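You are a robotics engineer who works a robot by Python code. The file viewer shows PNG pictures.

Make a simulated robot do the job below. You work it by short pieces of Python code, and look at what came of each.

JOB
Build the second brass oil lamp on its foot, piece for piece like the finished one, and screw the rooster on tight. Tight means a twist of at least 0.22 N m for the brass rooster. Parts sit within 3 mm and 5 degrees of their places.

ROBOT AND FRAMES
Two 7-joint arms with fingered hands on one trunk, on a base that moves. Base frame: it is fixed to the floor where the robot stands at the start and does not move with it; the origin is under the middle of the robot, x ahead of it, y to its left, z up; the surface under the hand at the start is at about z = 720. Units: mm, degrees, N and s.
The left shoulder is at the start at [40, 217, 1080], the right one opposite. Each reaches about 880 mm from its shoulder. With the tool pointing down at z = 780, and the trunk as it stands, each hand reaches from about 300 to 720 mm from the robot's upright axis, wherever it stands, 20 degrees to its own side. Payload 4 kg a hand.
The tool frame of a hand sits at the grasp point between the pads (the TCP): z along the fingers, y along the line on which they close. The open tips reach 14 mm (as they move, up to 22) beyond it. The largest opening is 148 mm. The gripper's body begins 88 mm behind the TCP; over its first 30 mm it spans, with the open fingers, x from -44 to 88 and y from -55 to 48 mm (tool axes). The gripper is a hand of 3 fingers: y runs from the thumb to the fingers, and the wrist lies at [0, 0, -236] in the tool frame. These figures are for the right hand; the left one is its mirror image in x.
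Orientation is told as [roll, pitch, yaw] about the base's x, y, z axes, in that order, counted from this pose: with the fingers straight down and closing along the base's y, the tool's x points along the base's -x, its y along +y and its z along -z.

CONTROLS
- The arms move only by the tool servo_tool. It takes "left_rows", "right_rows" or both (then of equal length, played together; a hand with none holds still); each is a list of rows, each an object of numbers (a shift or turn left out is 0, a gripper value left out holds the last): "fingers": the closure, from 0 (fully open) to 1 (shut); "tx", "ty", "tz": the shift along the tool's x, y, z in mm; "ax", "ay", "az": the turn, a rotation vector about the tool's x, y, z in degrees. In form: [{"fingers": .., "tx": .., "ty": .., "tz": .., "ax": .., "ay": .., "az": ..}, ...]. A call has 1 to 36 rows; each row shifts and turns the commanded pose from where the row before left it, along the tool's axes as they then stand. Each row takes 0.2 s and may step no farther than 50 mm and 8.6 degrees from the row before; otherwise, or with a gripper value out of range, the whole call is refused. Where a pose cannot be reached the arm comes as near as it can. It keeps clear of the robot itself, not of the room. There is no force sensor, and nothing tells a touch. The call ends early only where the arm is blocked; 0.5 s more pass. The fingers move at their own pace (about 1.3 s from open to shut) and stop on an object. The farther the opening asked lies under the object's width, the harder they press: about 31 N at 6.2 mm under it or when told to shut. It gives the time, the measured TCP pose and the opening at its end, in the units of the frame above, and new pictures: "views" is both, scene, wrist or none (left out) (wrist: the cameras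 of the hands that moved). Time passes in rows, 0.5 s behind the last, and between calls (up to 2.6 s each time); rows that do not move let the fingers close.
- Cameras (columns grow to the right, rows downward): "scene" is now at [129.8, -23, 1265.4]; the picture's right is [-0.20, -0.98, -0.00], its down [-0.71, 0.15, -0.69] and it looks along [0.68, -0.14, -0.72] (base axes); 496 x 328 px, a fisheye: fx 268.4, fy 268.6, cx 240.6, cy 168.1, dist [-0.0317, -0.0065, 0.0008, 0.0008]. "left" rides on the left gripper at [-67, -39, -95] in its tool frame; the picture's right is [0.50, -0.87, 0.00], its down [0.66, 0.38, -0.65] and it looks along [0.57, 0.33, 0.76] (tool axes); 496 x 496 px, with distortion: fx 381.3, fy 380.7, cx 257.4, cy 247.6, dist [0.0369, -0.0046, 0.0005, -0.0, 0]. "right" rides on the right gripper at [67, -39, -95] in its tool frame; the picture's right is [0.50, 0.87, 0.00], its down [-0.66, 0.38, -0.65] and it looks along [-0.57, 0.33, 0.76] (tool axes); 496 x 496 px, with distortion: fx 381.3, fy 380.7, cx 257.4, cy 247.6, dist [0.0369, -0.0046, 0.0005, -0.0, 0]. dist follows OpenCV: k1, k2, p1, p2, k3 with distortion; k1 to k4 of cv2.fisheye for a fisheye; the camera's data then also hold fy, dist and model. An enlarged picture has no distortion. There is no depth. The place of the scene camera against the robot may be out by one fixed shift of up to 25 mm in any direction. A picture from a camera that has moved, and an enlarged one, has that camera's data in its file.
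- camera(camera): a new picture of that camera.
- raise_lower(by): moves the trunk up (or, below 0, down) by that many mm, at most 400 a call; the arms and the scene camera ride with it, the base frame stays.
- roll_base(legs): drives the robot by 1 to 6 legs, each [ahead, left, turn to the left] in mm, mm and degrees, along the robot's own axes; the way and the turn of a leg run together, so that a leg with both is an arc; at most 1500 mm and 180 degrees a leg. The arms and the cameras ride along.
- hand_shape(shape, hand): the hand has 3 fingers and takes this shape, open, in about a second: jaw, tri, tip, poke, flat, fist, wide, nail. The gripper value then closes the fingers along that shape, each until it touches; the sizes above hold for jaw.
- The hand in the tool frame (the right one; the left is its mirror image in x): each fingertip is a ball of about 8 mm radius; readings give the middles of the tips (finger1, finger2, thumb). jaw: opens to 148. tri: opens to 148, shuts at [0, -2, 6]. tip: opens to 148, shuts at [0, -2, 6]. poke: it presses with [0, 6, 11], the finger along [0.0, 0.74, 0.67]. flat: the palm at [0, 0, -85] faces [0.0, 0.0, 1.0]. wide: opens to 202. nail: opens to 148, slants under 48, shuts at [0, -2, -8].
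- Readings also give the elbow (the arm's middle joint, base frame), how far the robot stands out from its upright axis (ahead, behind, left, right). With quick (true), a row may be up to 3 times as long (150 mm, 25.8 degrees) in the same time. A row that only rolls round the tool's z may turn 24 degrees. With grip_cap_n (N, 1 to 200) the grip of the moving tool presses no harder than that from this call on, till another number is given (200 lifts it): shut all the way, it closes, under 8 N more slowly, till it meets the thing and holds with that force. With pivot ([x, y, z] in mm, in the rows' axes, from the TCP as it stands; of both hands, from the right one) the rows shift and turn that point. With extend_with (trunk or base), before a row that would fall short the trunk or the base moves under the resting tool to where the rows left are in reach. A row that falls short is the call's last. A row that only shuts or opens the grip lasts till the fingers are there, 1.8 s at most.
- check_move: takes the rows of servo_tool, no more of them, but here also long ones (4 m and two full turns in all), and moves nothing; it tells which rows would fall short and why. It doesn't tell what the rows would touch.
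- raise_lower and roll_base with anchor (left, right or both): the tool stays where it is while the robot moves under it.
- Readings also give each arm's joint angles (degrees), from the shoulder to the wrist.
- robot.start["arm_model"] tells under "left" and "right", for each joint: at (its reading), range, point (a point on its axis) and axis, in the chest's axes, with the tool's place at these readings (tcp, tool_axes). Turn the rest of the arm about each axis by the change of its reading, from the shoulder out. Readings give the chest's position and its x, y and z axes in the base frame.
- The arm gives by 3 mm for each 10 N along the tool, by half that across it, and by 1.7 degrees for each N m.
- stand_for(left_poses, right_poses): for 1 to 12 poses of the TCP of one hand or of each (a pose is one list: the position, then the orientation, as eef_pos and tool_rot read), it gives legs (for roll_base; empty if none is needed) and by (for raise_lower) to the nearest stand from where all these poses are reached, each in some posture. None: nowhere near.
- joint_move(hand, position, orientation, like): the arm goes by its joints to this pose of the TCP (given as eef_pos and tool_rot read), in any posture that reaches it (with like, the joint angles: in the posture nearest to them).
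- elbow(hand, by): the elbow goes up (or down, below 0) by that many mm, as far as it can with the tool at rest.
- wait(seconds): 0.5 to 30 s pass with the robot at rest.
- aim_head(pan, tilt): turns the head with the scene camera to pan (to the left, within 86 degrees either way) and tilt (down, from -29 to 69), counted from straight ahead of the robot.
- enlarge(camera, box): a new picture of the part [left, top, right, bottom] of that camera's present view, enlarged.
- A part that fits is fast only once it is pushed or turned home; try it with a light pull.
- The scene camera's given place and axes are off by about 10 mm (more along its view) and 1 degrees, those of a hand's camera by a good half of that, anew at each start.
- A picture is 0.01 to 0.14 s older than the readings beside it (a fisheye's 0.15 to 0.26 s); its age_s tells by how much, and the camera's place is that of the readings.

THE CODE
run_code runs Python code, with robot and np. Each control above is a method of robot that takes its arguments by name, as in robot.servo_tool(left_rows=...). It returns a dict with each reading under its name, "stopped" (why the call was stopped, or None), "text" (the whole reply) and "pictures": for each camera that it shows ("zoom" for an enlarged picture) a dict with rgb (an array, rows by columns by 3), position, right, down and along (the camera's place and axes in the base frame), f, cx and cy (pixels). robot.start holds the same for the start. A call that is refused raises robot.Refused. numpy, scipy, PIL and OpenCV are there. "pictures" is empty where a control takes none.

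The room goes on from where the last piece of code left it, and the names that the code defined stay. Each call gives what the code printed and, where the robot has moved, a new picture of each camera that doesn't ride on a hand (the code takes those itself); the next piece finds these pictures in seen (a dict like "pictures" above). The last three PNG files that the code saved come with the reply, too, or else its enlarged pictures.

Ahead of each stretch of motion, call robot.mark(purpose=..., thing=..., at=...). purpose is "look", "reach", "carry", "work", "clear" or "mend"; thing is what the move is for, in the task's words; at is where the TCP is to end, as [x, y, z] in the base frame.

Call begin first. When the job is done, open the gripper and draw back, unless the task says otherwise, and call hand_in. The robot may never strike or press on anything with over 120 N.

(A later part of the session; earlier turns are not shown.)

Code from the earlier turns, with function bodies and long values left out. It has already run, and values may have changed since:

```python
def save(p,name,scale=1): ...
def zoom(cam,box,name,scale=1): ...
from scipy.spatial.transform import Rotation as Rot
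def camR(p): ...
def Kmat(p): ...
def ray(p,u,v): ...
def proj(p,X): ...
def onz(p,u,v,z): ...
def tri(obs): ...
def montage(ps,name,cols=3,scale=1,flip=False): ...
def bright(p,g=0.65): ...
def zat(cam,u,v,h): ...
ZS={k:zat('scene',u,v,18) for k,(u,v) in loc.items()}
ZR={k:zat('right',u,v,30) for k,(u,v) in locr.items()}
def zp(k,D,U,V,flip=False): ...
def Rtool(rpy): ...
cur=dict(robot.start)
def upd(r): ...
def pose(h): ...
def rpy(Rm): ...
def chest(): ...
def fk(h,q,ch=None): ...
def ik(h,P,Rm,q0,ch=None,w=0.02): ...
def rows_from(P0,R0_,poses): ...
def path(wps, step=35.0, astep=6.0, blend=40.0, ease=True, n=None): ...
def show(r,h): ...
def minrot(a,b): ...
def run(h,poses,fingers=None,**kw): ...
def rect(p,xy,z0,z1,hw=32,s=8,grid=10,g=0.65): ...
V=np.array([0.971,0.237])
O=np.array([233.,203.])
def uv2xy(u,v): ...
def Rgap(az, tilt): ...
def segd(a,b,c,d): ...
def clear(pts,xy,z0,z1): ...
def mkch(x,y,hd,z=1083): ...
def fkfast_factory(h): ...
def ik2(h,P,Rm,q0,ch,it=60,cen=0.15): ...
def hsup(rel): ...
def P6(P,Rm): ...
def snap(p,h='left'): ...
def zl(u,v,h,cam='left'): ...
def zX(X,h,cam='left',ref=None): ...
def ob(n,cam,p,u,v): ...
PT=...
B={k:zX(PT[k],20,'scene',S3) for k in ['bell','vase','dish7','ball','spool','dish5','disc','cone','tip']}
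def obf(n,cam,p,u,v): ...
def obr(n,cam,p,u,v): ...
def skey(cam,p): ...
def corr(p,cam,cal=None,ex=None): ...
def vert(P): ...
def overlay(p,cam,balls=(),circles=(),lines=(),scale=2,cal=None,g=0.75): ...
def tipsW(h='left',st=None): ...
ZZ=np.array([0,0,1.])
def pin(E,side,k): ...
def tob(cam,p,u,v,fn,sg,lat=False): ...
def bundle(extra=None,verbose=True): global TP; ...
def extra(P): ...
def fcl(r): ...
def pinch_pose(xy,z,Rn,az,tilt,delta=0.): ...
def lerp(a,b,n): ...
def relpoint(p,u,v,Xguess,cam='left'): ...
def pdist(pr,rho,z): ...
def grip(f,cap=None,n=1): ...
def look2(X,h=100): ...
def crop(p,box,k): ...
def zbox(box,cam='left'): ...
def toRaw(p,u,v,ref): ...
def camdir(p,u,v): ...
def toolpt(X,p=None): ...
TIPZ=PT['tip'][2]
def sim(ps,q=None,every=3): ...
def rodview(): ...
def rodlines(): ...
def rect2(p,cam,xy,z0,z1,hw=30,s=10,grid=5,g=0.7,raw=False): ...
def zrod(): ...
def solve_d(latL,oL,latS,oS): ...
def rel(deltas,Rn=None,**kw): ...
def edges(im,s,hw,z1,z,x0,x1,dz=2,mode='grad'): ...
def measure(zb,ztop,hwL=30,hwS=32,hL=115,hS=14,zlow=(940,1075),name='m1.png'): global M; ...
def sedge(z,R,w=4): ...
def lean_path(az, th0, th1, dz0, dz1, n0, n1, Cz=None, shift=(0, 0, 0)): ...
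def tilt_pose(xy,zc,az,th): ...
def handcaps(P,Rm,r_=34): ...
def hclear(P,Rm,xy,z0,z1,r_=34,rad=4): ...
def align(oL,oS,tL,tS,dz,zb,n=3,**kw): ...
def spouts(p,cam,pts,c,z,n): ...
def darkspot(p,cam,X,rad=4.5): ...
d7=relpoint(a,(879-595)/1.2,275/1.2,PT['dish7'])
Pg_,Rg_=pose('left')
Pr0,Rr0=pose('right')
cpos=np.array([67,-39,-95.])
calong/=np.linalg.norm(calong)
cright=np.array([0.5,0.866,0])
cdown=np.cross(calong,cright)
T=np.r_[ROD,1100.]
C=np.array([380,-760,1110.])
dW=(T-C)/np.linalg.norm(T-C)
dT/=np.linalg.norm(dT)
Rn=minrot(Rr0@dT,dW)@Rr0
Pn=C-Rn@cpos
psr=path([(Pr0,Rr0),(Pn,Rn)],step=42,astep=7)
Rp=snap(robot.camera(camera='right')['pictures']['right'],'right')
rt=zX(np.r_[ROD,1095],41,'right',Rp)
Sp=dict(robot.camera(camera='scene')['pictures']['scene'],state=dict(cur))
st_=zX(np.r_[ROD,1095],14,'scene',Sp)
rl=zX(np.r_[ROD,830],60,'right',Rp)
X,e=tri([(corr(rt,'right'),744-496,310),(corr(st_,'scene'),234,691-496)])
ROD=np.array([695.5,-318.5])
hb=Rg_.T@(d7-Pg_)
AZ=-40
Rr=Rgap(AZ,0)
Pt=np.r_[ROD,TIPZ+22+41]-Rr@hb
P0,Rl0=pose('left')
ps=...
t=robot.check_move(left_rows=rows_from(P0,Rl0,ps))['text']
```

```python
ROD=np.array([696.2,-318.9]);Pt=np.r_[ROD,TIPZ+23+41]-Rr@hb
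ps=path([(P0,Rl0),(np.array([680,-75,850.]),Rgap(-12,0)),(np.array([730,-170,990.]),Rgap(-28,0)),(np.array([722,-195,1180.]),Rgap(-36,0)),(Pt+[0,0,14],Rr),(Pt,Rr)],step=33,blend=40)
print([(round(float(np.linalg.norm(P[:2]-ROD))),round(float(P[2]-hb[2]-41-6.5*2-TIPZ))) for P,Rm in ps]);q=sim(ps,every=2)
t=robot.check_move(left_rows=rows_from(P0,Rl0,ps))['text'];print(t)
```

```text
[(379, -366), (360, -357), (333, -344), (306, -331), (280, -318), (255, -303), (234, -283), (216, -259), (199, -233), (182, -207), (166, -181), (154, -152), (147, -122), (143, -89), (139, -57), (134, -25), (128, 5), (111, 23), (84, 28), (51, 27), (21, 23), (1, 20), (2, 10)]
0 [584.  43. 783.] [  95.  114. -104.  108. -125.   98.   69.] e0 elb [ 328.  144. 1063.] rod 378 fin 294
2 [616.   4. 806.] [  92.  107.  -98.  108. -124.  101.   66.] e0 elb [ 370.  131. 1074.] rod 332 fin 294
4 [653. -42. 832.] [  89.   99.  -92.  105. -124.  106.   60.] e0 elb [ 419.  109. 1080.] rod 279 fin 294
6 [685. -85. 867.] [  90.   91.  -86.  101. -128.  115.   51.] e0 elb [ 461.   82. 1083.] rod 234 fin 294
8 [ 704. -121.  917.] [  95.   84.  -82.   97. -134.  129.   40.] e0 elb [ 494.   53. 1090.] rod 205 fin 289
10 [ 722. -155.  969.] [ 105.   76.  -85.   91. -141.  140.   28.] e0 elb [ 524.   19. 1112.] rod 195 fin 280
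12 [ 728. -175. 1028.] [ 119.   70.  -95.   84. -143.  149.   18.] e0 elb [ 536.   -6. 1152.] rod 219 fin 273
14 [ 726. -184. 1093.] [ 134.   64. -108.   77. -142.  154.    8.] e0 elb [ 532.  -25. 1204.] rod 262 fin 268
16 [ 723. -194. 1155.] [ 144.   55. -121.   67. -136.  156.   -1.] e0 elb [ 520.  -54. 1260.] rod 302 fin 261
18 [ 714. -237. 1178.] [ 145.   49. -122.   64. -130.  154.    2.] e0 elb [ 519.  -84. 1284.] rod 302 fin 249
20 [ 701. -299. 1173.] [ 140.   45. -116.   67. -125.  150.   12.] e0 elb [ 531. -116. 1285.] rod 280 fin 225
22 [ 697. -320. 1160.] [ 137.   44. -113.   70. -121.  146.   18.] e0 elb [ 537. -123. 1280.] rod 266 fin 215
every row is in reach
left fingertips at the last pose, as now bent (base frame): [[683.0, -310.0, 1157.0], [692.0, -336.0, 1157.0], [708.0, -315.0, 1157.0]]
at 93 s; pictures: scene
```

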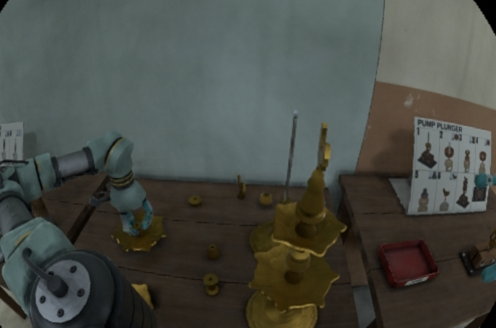

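```python
robot.mark(purpose='carry',thing='big seven-spout dish',at=list(Pt))
r=run('left',ps);print(cur['left_fingertips'],Pt)
def measure2(z0,z1,hw=32,name='m1.png',zr=None):
    global M
    Sp=dict(robot.camera(camera='scene')['pictures']['scene'],state=dict(cur));Rp=snap(robot.camera(camera='right')['pictures']['right'],'right')
    X=np.r_[ROD,(z0+z1)/2];ext=max(z1-z0,2*hw)/2
    s=zX(X,max(14,int(ext/480*270*1.15)+1),'scene',Sp);rr=zX(X,max(41,int(ext/520*381*1.3)+1),'right',Rp)
    sc=min(900/(z1-z0),800/(2*hw))
    i1,latL=rect2(rr,'right',ROD,z0,z1,hw=hw,s=sc);i3,latS=rect2(s,'scene',ROD,z0,z1,hw=hw,s=sc)
    montage([i1,i3],name,2)
    r1,_=rect2(rr,'right',ROD,z0,z1,hw=hw,s=10,raw=True);r3,_=rect2(s,'scene',ROD,z0,z1,hw=hw,s=10,raw=True)
    M=dict(latL=latL,latS=latS,r1=r1,r3=r3,z2=z1,hwS=hw,s=s,rr=rr)
    for z in ([z0+6] if zr is None else zr): both(z,3.9,3,'rod')
def both(z,R,w=4,nm='piece',c=(0,0)):
    o=[]
    for k,cc in zip(('r1','r3'),c):
        a,b=edges(M[k],10,M['hwS'],M['z2'],z,cc-R-w,cc-R+w,1),edges(M[k],10,M['hwS'],M['z2'],z,cc+R-w,cc+R+w,1);o.append('%s %.2f %.2f mid %.2f'%('R' if k=='r1' else 'S',a,b,(a+b)/2))
    print(nm,'z%.0f'%z,' | '.join(o))
measure2(1070,1180,hw=90,name='m2.png');measure2(1070,1175,hw=40)
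```

```text
left pos [697.1, -319.9, 1161.6] rot [-0.2, 0.3, 110.0] open 17.0 q [137.1, 45.4, -111.3, 71.3, -123.6, 147.7, 18.2] elbow [536.7, -120.3, 1276.2] stopped None t 98.5
[[-12.7, 8.4, 4.9], [14.4, 7.8, 5.5], [0.2, -14.7, 4.9]] [ 697.1 -320.4 1159.8]
rod z1076 R -2.05 5.85 mid 1.90 | S -3.95 3.75 mid -0.10
rod z1076 R -2.15 5.75 mid 1.80 | S -3.95 3.85 mid -0.05
at 99 s; pictures: scene, m2.png, m1.png
```

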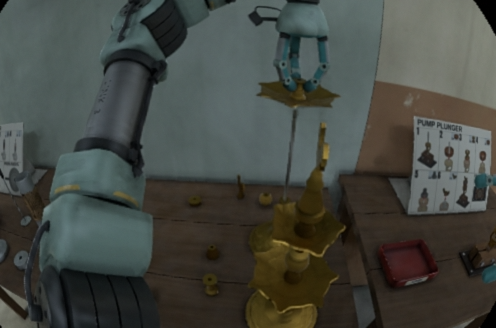

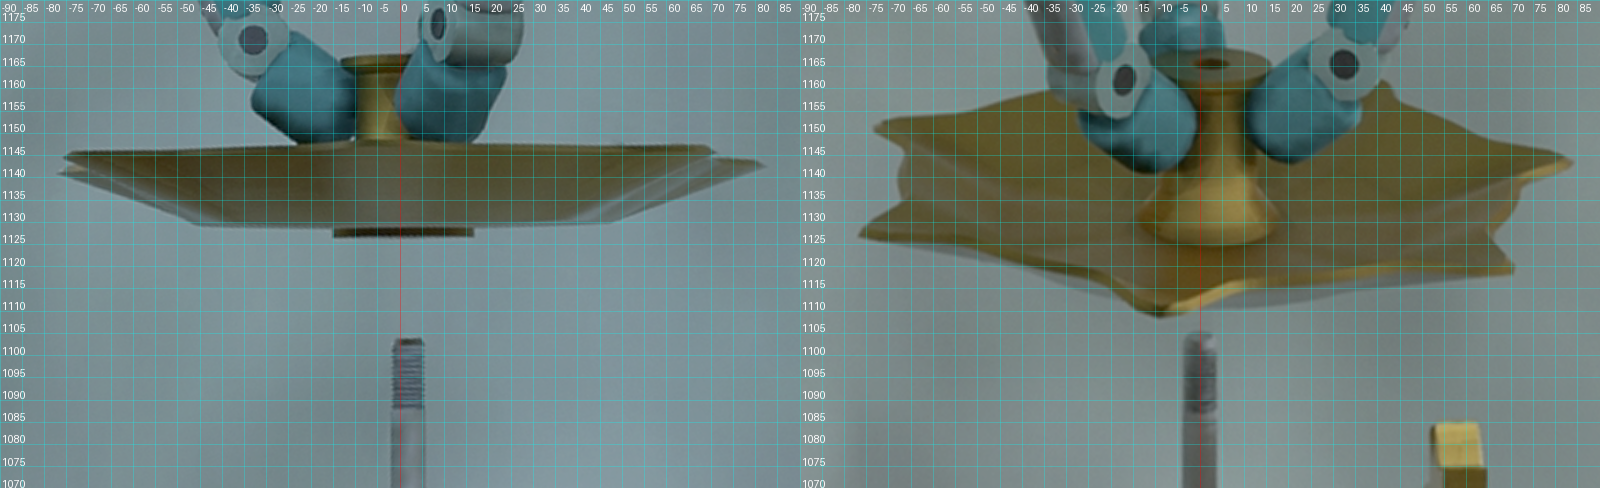

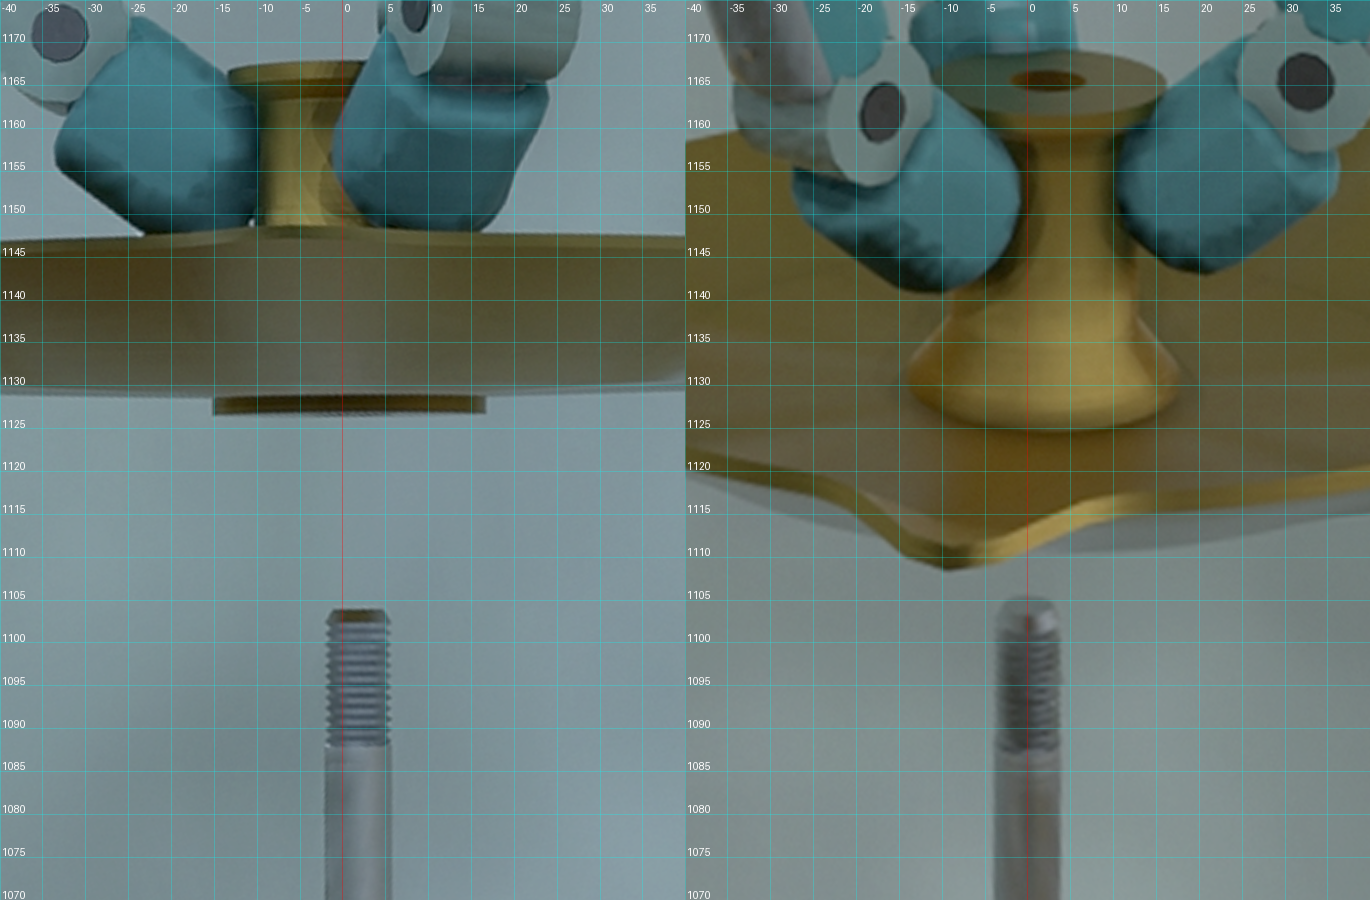

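```python
r=align(-0.95,1.9,-0.5,1.0,18,1126.7)
measure2(1065,1160,hw=40,zr=[1072]);both(1109.6,16,3,c=(1.8,0));both(1112,16,3,c=(1.8,0))
```

```text
d [2.7 2.2] to [ 700.7 -317.  1143.5]
left pos [697.3, -316.6, 1141.9] rot [1.6, 0.8, 110.0] open 17.0 q [134.6, 47.7, -109.3, 73.0, -122.6, 146.0, 20.1] elbow [543.8, -107.9, 1262.5] stopped None t 99.7
rod z1072 R -2.15 5.75 mid 1.80 | S -3.75 3.95 mid 0.10
piece z1110 R -15.95 15.85 mid -0.05 | S -15.95 15.25 mid -0.35
piece z1112 R -11.25 15.55 mid 2.15 | S -16.55 14.45 mid -1.05
at 100 s; pictures: scene, m1.png
```

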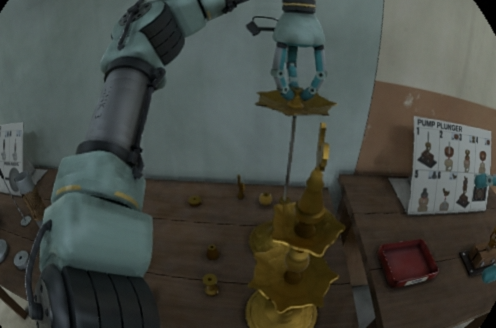

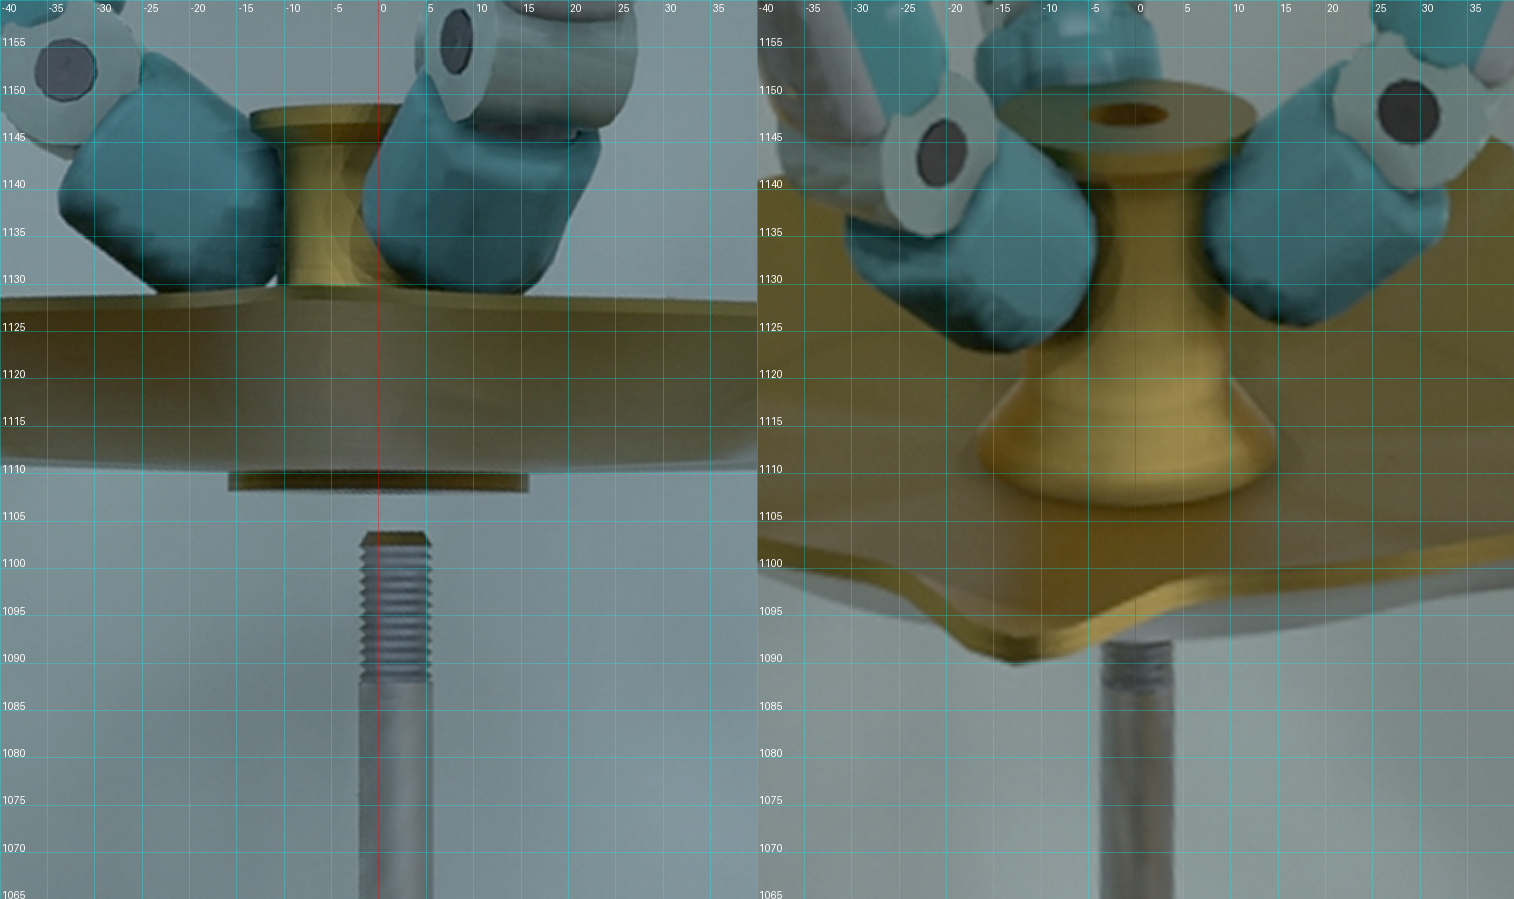

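```python
d=solve_d(M['latL'],-1.85,M['latS'],-1.1);print(d)
r=rel([np.r_[d*0.6,-0.3],np.r_[d,-1]])
measure2(1065,1160,hw=40,zr=[1072]);both(1108.2,16,3,c=(1.8,0));both(1111.5,16,3,c=(1.8,0))
```

```text
[ 1.6 -1. ]
left pos [700.2, -317.4, 1142.3] rot [1.6, 0.8, 110.0] open 16.9 q [134.4, 47.6, -109.3, 72.8, -122.6, 145.8, 20.1] elbow [543.8, -107.9, 1262.5] stopped None t 100.7
rod z1072 R -2.15 5.75 mid 1.80 | S -3.85 3.85 mid 0.00
piece z1108 R -14.65 17.05 mid 1.20 | S -13.85 15.45 mid 0.80
piece z1112 R -13.55 16.85 mid 1.65 | S -16.15 14.25 mid -0.95
at 101 s; pictures: scene, m1.png
```

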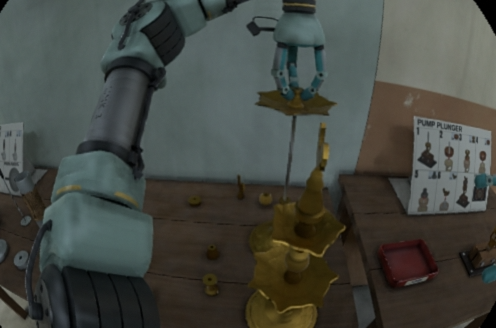

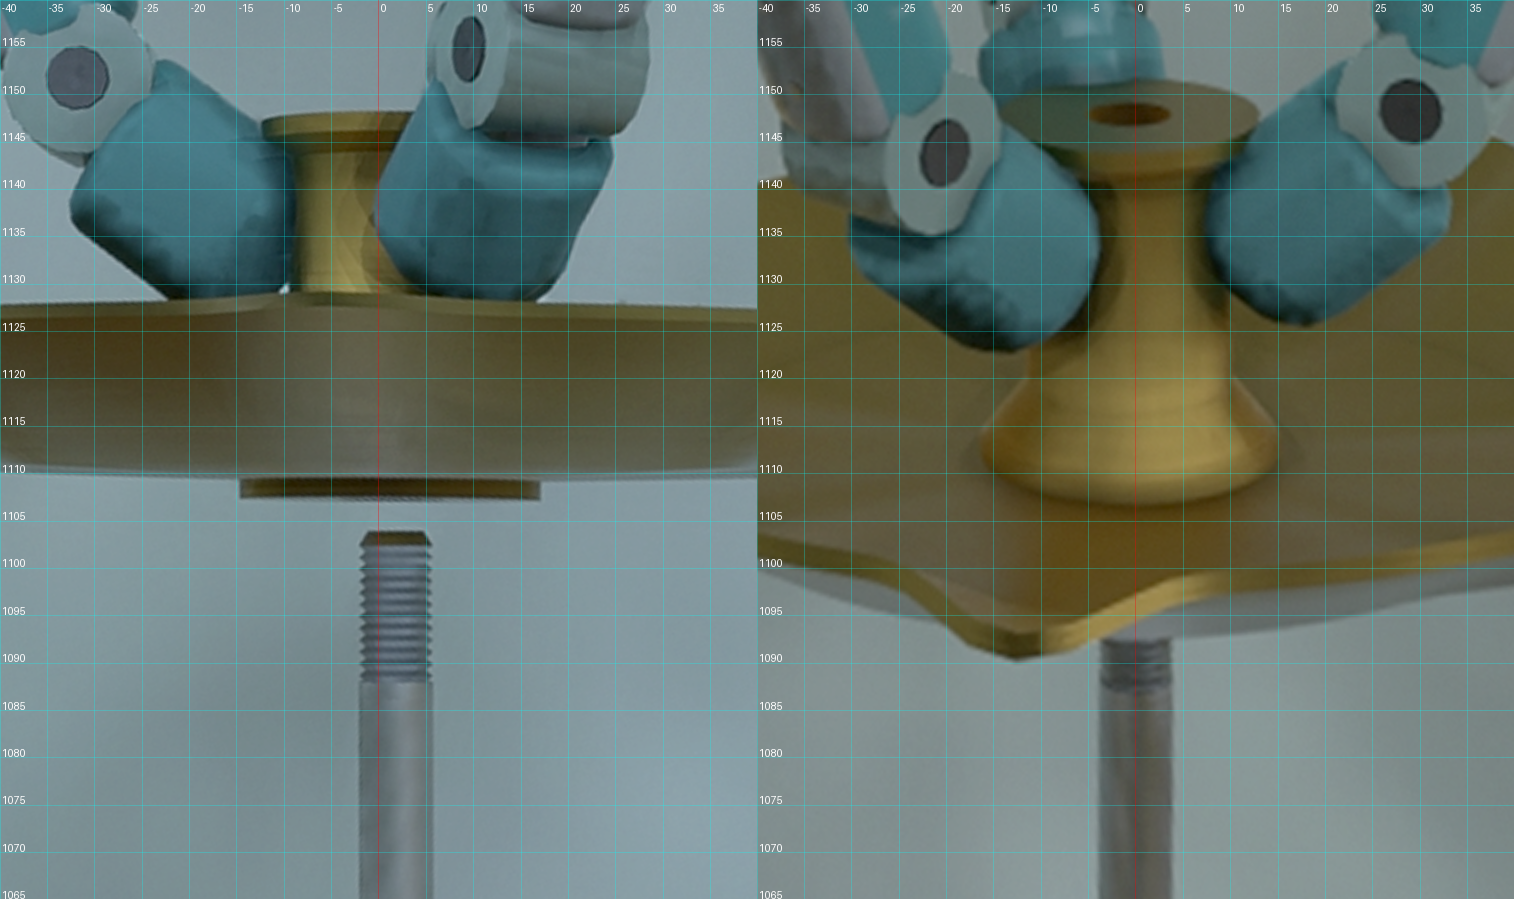

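```python
d=solve_d(M['latL'],-0.6,M['latS'],-0.65);print(d)
r=rel([np.r_[d,-1],np.r_[d,-3.5],np.r_[d,-6.5],np.r_[d,-10],np.r_[d,-14]])
measure2(1050,1145,hw=40,zr=[1058]);both(1094,16,3,c=(1.8,0));both(1098,16,3,c=(1.8,0))
```

```text
[ 0.3 -0.6]
left pos [700.1, -318.2, 1128.6] rot [1.6, 0.8, 110.0] open 16.9 q [132.5, 48.9, -107.6, 75.1, -122.4, 144.2, 22.7] elbow [547.1, -104.2, 1252.9] stopped None t 102.3
rod z1058 R -2.05 5.85 mid 1.90 | S -3.85 3.85 mid 0.00
piece z1094 R -13.85 17.95 mid 2.05 | S -13.25 16.65 mid 1.70
piece z1098 R -11.65 17.25 mid 2.80 | S -14.95 13.25 mid -0.85
at 102 s; pictures: scene, m1.png
```

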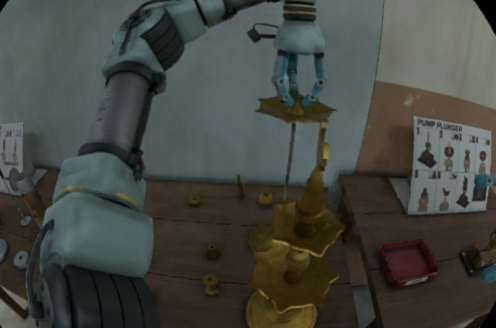

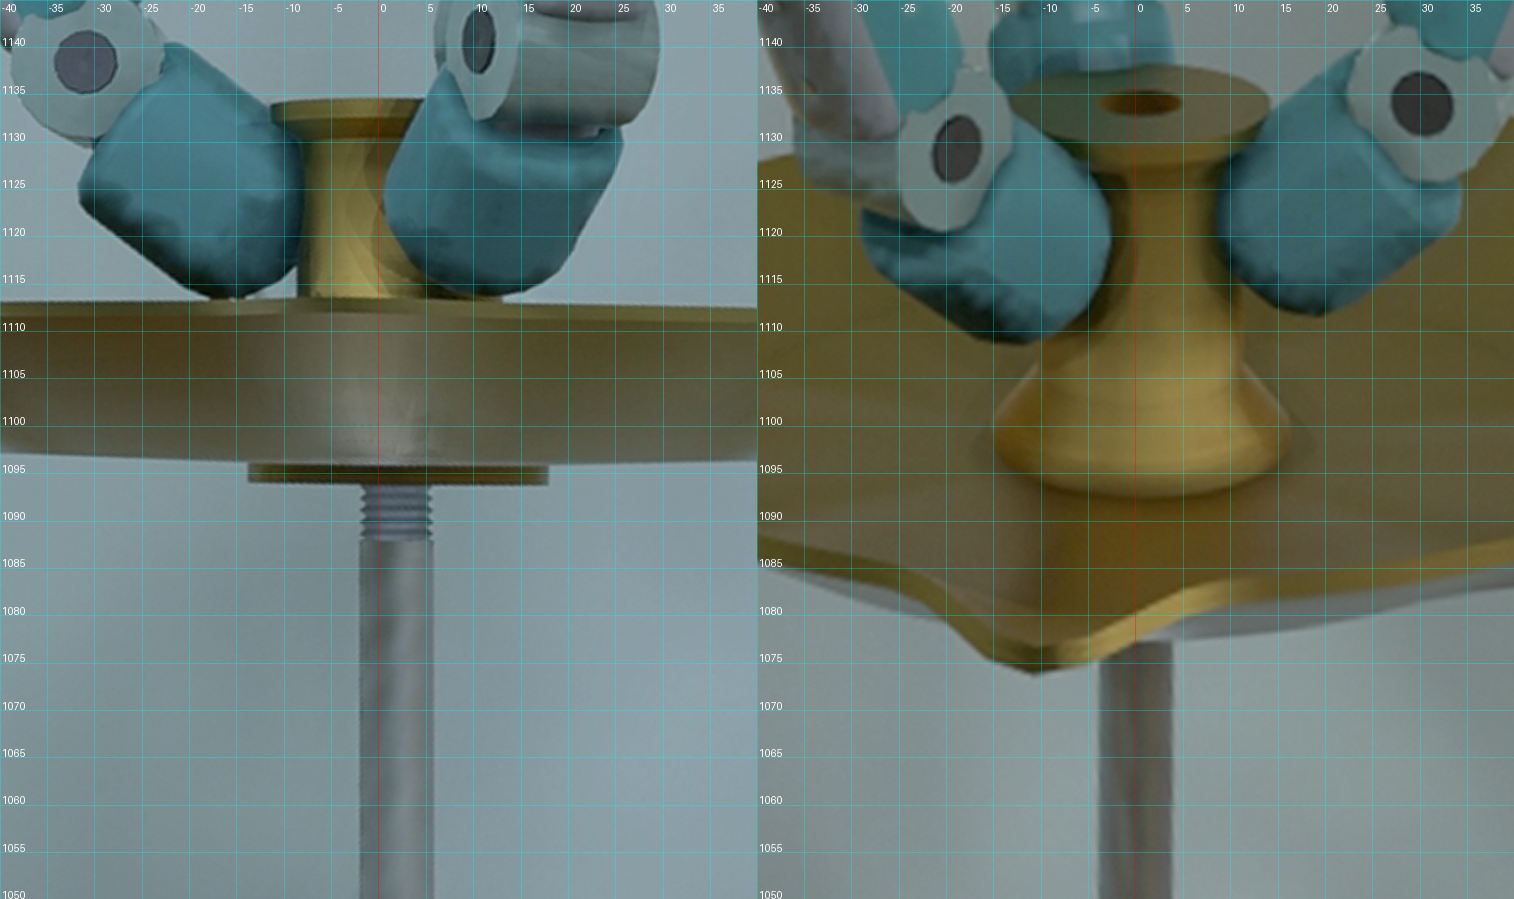

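```python
P0,Rl0=pose('left');AX=(P0+Rl0@(4*ZZ))[:2];g=np.array([np.cos(np.radians(AZ)),np.sin(np.radians(AZ)),0])
ps=lean_path(AZ,0,32,55,35,5,12,Cz=P0[2]-4,shift=-1.2*g)
robot.mark(purpose='carry',thing='big seven-spout dish',at=[696,-319,912])
r=run('left',ps);print(cur['left_fingertips'],ps[-1][0],rpy(ps[-1][1]))
measure2(960,1130,hw=90,zr=[966,1095]);Lp=snap(robot.camera(camera='left')['pictures']['left']);save(Lp,'l1.png',1.5)
```

```text
left pos [695.9, -313.0, 1038.3] rot [-15.4, 28.1, 105.9] open 9.3 q [109.6, 75.5, -81.6, 116.9, -121.8, 102.6, 63.2] elbow [522.8, 17.5, 1127.3] stopped None t 106.3
[[-6.3, -2.9, -0.5], [-7.8, 8.6, -2.9], [0.2, -10.5, 4.9]] [ 697.6 -316.1 1038. ] [-15.9  28.1 105.5]
rod z966 R -2.95 3.95 mid 0.50 | S -6.85 6.85 mid 0.00
rod z1095 R -2.15 2.45 mid 0.15 | S -1.25 1.35 mid 0.05
at 107 s; pictures: scene, m1.png, l1.png
```

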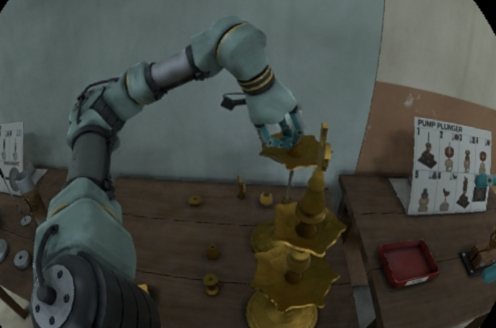

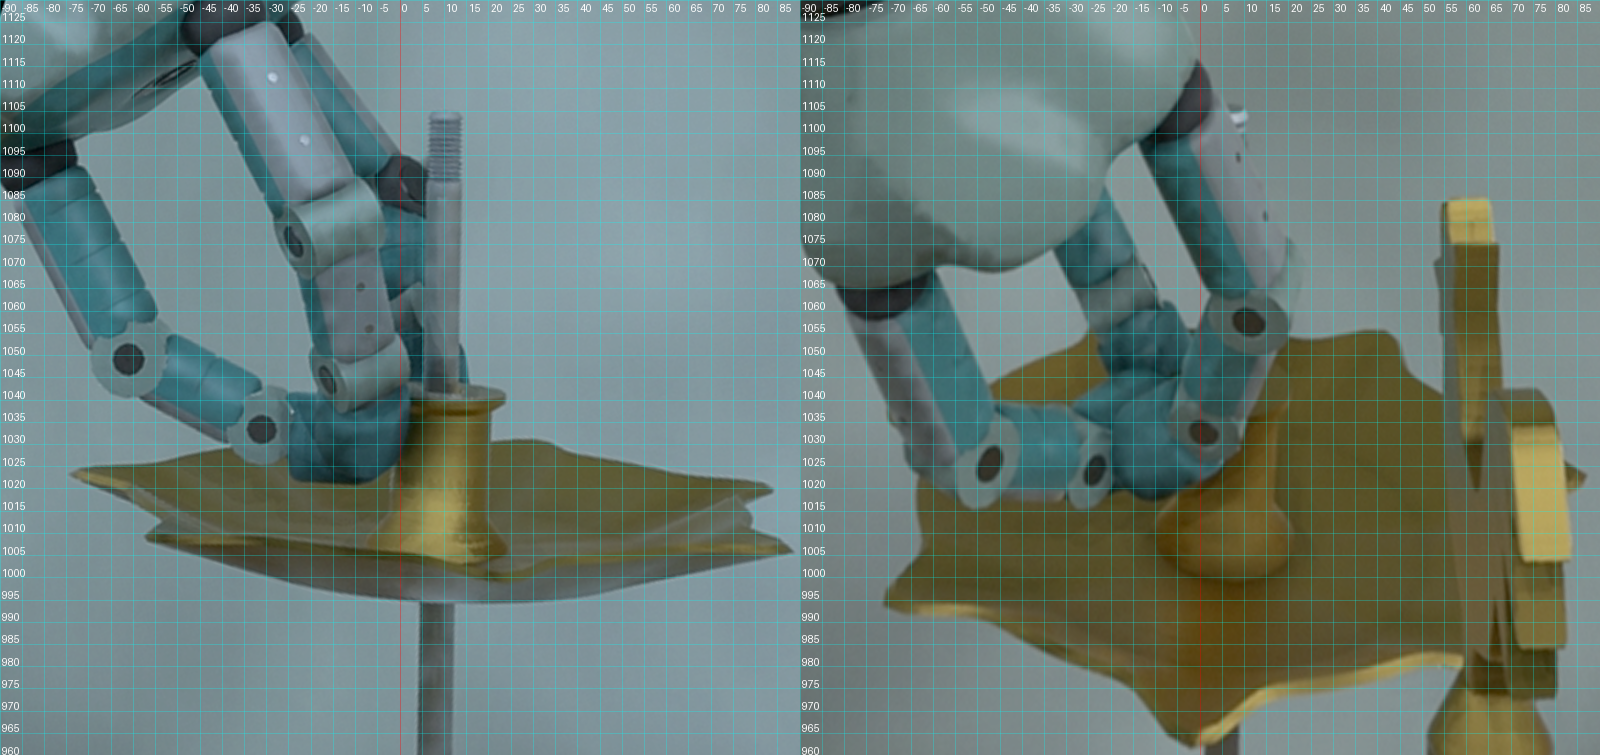

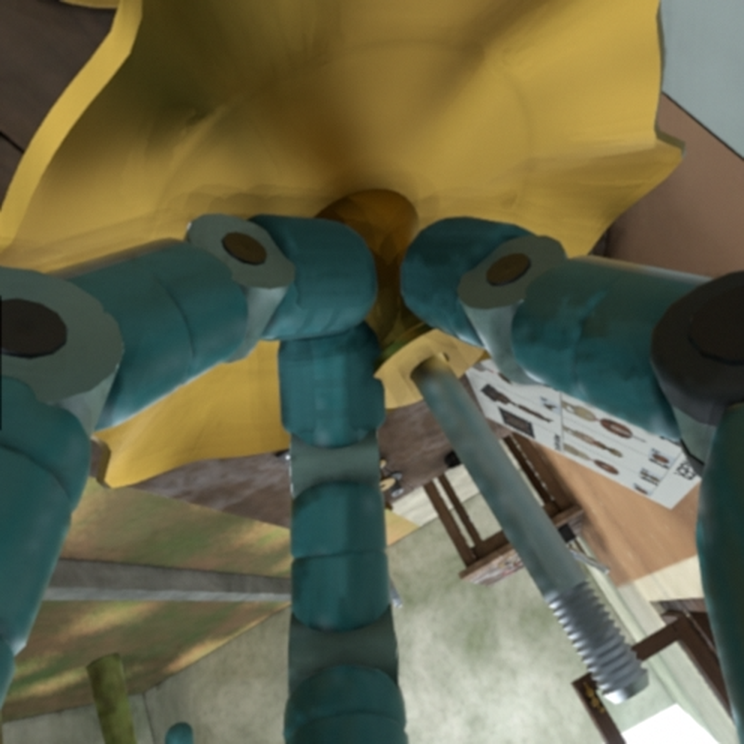

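```python
P0,Rl0=pose('left');Pe=P0-[0,0,119]-4.0*g
robot.mark(purpose='mend',thing='big seven-spout dish',at=list(Pe))
ps=path([(P0,Rl0),(Pe,Rl0)],step=14)
r=run('left',ps);print(cur['left_fingertips'])
measure2(790,1120,hw=110,zr=[1070]);Lp=snap(robot.camera(camera='left')['pictures']['left']);save(Lp,'l1.png',1.5)
```

```text
left pos [692.7, -309.3, 921.1] rot [-15.5, 28.1, 105.9] open 0.0 q [92.9, 80.9, -85.1, 124.4, -127.0, 82.5, 75.1] elbow [504.8, 37.0, 1086.7] stopped None t 109.3
[[-6.9, -0.9, 4.8], [-3.1, 10.4, 4.7], [0.6, -11.6, 9.2]]
rod z1070 R -4.75 1.55 mid -1.60 | S -0.95 6.85 mid 2.95
at 109 s; pictures: scene, m1.png, l1.png
```

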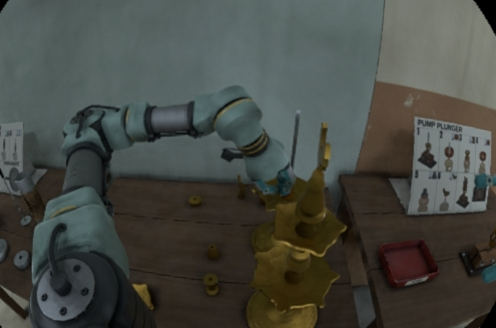

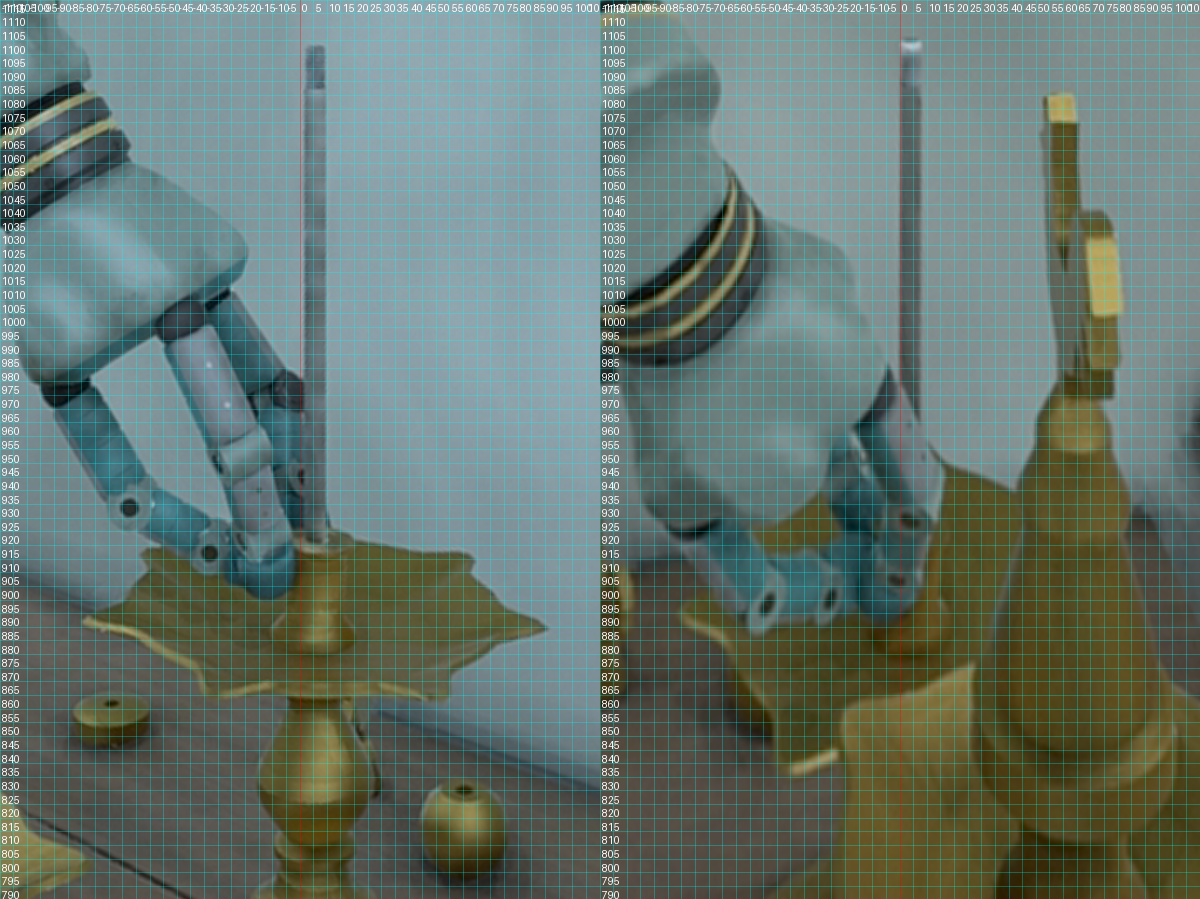

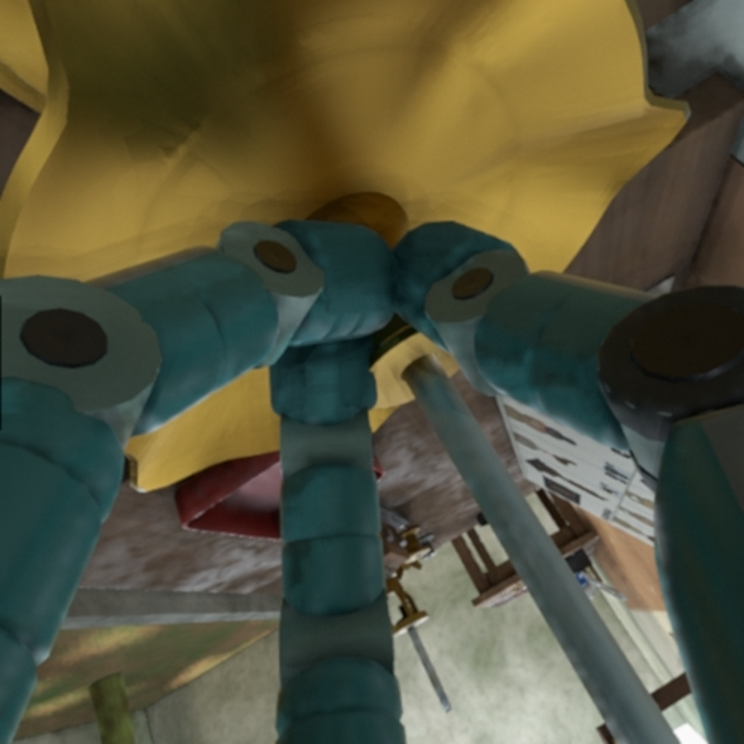

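```python
Sp=dict(robot.camera(camera='scene')['pictures']['scene'],state=dict(cur));Rp=snap(robot.camera(camera='right')['pictures']['right'],'right')
rs=zX(PT['rneck']+[0,0,15],14,'scene',Sp)
RN=PT['rneck']
ims=[rect(corr(ZS['rooster'],'scene'),RN[:2],712,815,hw=45,s=5,grid=10),rect(corr(ZR['rooster'],'right'),RN[:2],712,815,hw=45,s=5,grid=10),rect(corr(B['ball'],'scene'),RN[:2],712,815,hw=45,s=5,grid=10),rect(corr(rl,'right'),RN[:2],712,815,hw=45,s=5,grid=10)]
for p,c in [(ZS['rooster'],'scene'),(ZR['rooster'],'right'),(B['ball'],'scene'),(rl,'right')]:
    d=RN-corr(p,c)['position'];print('los az %.1f el %.1f'%(np.degrees(np.arctan2(d[1],d[0])),np.degrees(np.arctan2(-d[2],np.linalg.norm(d[:2])))))
montage(ims,'m1.png',4)
measure2(1060,1115,hw=20,zr=[],name='m2.png');both(1075,3.9,2.5,'rod',c=(5,4))
```

```text
los az -9.9 el 35.2
los az 16.3 el 32.6
los az 17.7 el 39.4
los az 51.8 el 25.2
rod z1075 R 1.45 9.35 mid 5.40 | S 0.25 8.05 mid 4.15
at 109 s; pictures: m1.png, m2.png
```

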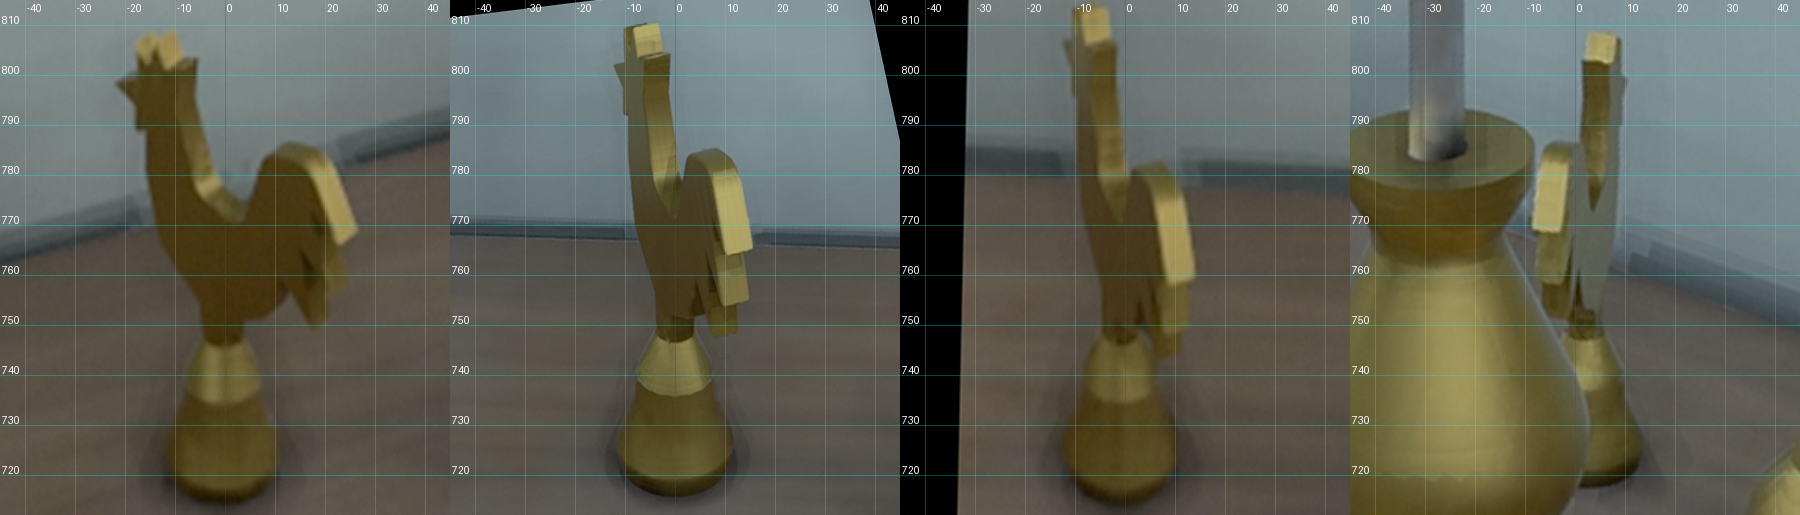

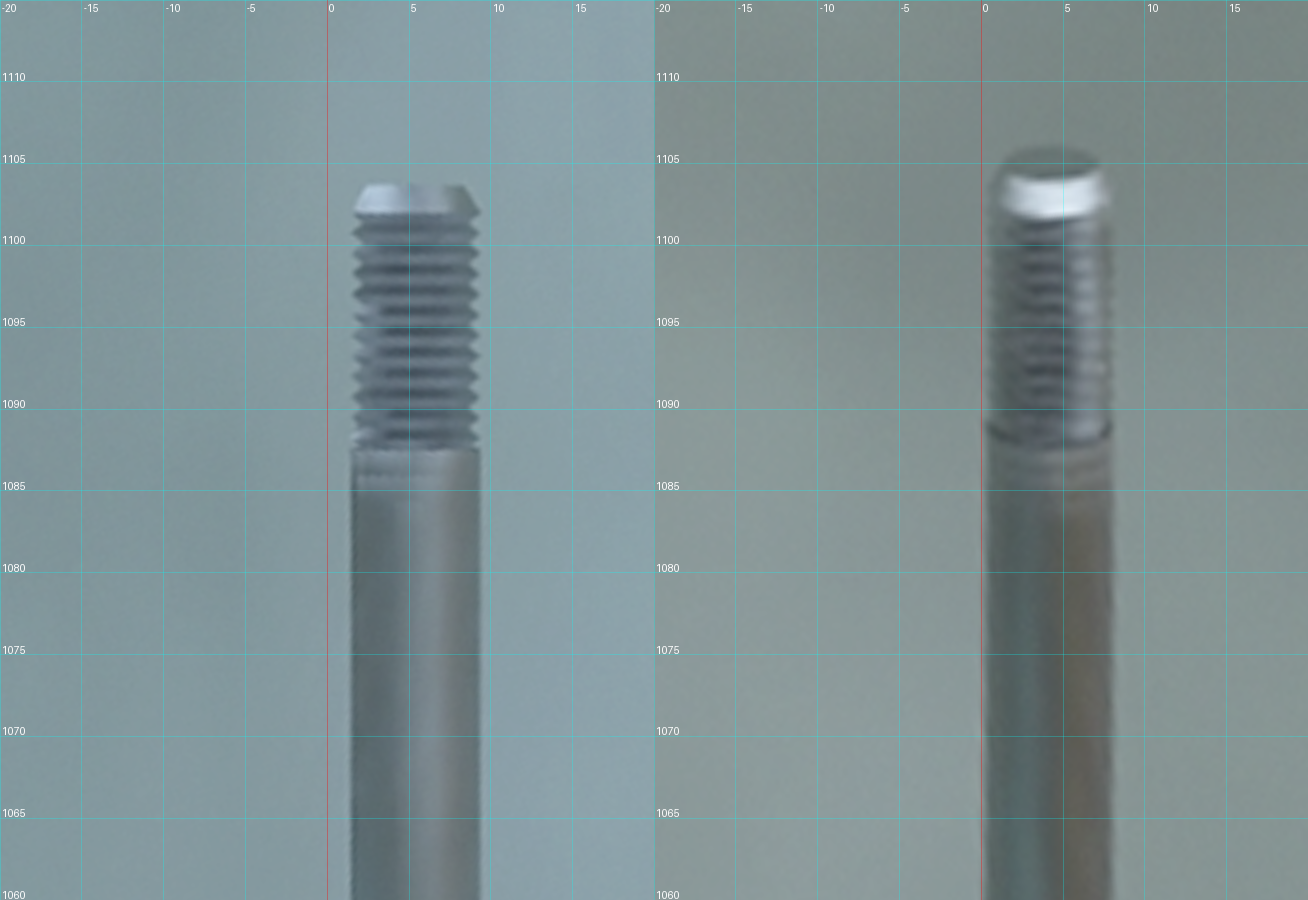

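```python
shift=-solve_d(M['latL'],5.4-1.85,M['latS'],4.15);print(shift);ROD=ROD+shift+[0.8,0.4];print(ROD)
RPHI=40.;rd=np.array([np.cos(np.radians(RPHI)),np.sin(np.radians(RPHI)),0]);RC=np.r_[RN[:2],0]
ROOST=[(RC+[0,0,722],RC+[0,0,770],11),(RC+14*rd+[0,0,760],RC+16*rd+[0,0,800],10),(RC-12*rd+[0,0,775],RC-20*rd+[0,0,787],9),(RC-28*rd+[0,0,785],RC-28*rd+[0,0,765],6)]
def cclear(P,Rm,caps,r_=30): return min(segd(a,b,c,d)-ra-rb for a,b,ra in handcaps(P,Rm,r_) for c,d,rb in caps)
def dclear(P,Rm,xy,R,z0,z1,r_=30):
    m=1e9
    for a,b,ra in handcaps(P,Rm,r_):
        for t in np.linspace(0,1,8):
            X=a+t*(b-a);dr=max(np.linalg.norm(X[:2]-xy)-R,0);dz=max(z0-X[2],X[2]-z1,0);m=min(m,np.hypot(dr,dz)-ra)
    return m
def ball_pose(c,az,th=29,h=6.5):
    Rm=Rgap(az,th);return np.array(c)-Rm@((6+h)*ZZ),Rm
BC=PT['ball']-[0,0,18.8];print(BC)
for az in (-30,-20,-10,0,10,20):
    Pb,Rb=ball_pose(BC,az);q,e,pts,mg=ik2('left',Pb,Rb,np.array([85,70,-95,85,-115,65,55.]),chest(),it=30,cen=0.05)
    fa=min(np.hypot(max(np.linalg.norm(X[:2]-ROD)-84,0),max(877-X[2],X[2]-900,0)) for X in np.linspace(pts[3],pts[5],12))-45
    print(az,'rooster %.0f'%cclear(Pb,Rb,ROOST),'dish',[round(dclear(Pb+[0,0,h],Rb,ROD,84,877,900)) for h in (0,30,60,100,140)],'rod %.0f'%hclear(Pb,Rb,ROD,720,TIPZ),'forearm-dish %.0f'%fa,q.round(0),round(e))
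```

```text
[ 1.5 -4. ]
[ 698.5 -322.5]
[ 843.8 -243.1  739. ]
-30 rooster 13 dish [10, 8, 10, 20, 43] rod 88 forearm-dish 38 [  75.   71.  -93.   86. -120.   53.   70.] 0
-20 rooster 17 dish [-1, -3, 0, 12, 32] rod 77 forearm-dish 24 [  76.   70.  -94.   88. -130.   58.   87.] 0
-10 rooster 11 dish [-16, -14, -9, 6, 20] rod 58 forearm-dish 14 [  77.   68.  -95.   90. -137.   64.  100.] 0
0 rooster 6 dish [-29, -24, -17, 1, 8] rod 37 forearm-dish 11 [  78.   66.  -96.   90. -143.   70.  110.] 0
10 rooster 5 dish [-39, -31, -23, -9, -1] rod 18 forearm-dish 11 [  79.   63.  -98.   89. -147.   77.  119.] 0
20 rooster 6 dish [-42, -36, -27, -12, -6] rod 4 forearm-dish 11 [  81.   60.  -99.   87. -148.   83.  127.] 0
at 109 s; pictures: none, as the robot has not moved
```

```python
Lp=snap(robot.camera(camera='left')['pictures']['left'])
sp=[(684/1.5,112/1.5),(135/1.5,490/1.5)]
ph=spouts(Lp,'left',sp,np.r_[ROD,0],879.5+19,7)
def dclear2(P,Rm,xy,ph,z0,z1,r_=30):
    m=(1e9,0)
    an=np.radians(np.arange(0,360,3.));off=np.abs((np.degrees(an)-ph+360/14)%(360/7)-360/14);Rr_=np.interp(off,[0,3,9,26],[84,82,73,70])
    rim=np.c_[xy[0]+Rr_*np.cos(an),xy[1]+Rr_*np.sin(an),np.full(len(an),z1)];low=np.c_[xy[0]+48*np.cos(an),xy[1]+48*np.sin(an),np.full(len(an),z0)];pts=np.r_[rim,low,(rim+low)/2]
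    for k,(a,b,ra) in enumerate(handcaps(P,Rm,r_)):
        t=np.clip((pts-a)@(b-a)/((b-a)@(b-a)),0,1);d=np.linalg.norm(pts-a-t[:,None]*(b-a),axis=1).min()-ra
        m=min(m,(round(float(d)),k))
    return m
for az in (-44,-40,-36,-32,-28,-24):
    Pb,Rb=ball_pose(BC,az)
    cl=sorted([(round(segd(a,b,c,d)-ra-rb),i,j) for i,(a,b,ra) in enumerate(handcaps(Pb,Rb,30)) for j,(c,d,rb) in enumerate(ROOST)])[:2]
    print(az,'rooster',cl,'dish',[dclear2(Pb+[0,0,h],Rb,ROD,ph,880,898) for h in (0,30,60,100,140)],'vmax',round(max(((a[:2]-O)@V)+r_ for a,b,r_ in handcaps(Pb,Rb,30))))
```

```text
R [84.9 89.7] az [   4.8 -148.1] phase 5.5
-44 rooster [(5, 0, 2), (5, 0, 3)] dish [(33, 0), (26, 0), (26, 0), (32, 6), (44, 7)] vmax 540
-40 rooster [(7, 0, 3), (8, 0, 2)] dish [(29, 0), (21, 0), (22, 0), (31, 0), (45, 7)] vmax 538
-36 rooster [(9, 0, 3), (10, 0, 2)] dish [(25, 0), (16, 0), (18, 0), (28, 0), (46, 7)] vmax 536
-32 rooster [(12, 0, 3), (13, 0, 2)] dish [(19, 1), (12, 0), (14, 0), (25, 0), (47, 7)] vmax 533
-28 rooster [(14, 0, 3), (16, 0, 2)] dish [(13, 1), (7, 0), (10, 0), (22, 0), (43, 3)] vmax 531
-24 rooster [(17, 0, 3), (19, 0, 2)] dish [(7, 1), (2, 0), (6, 0), (20, 0), (38, 3)] vmax 528
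at 109 s; pictures: none, as the robot has not moved
```

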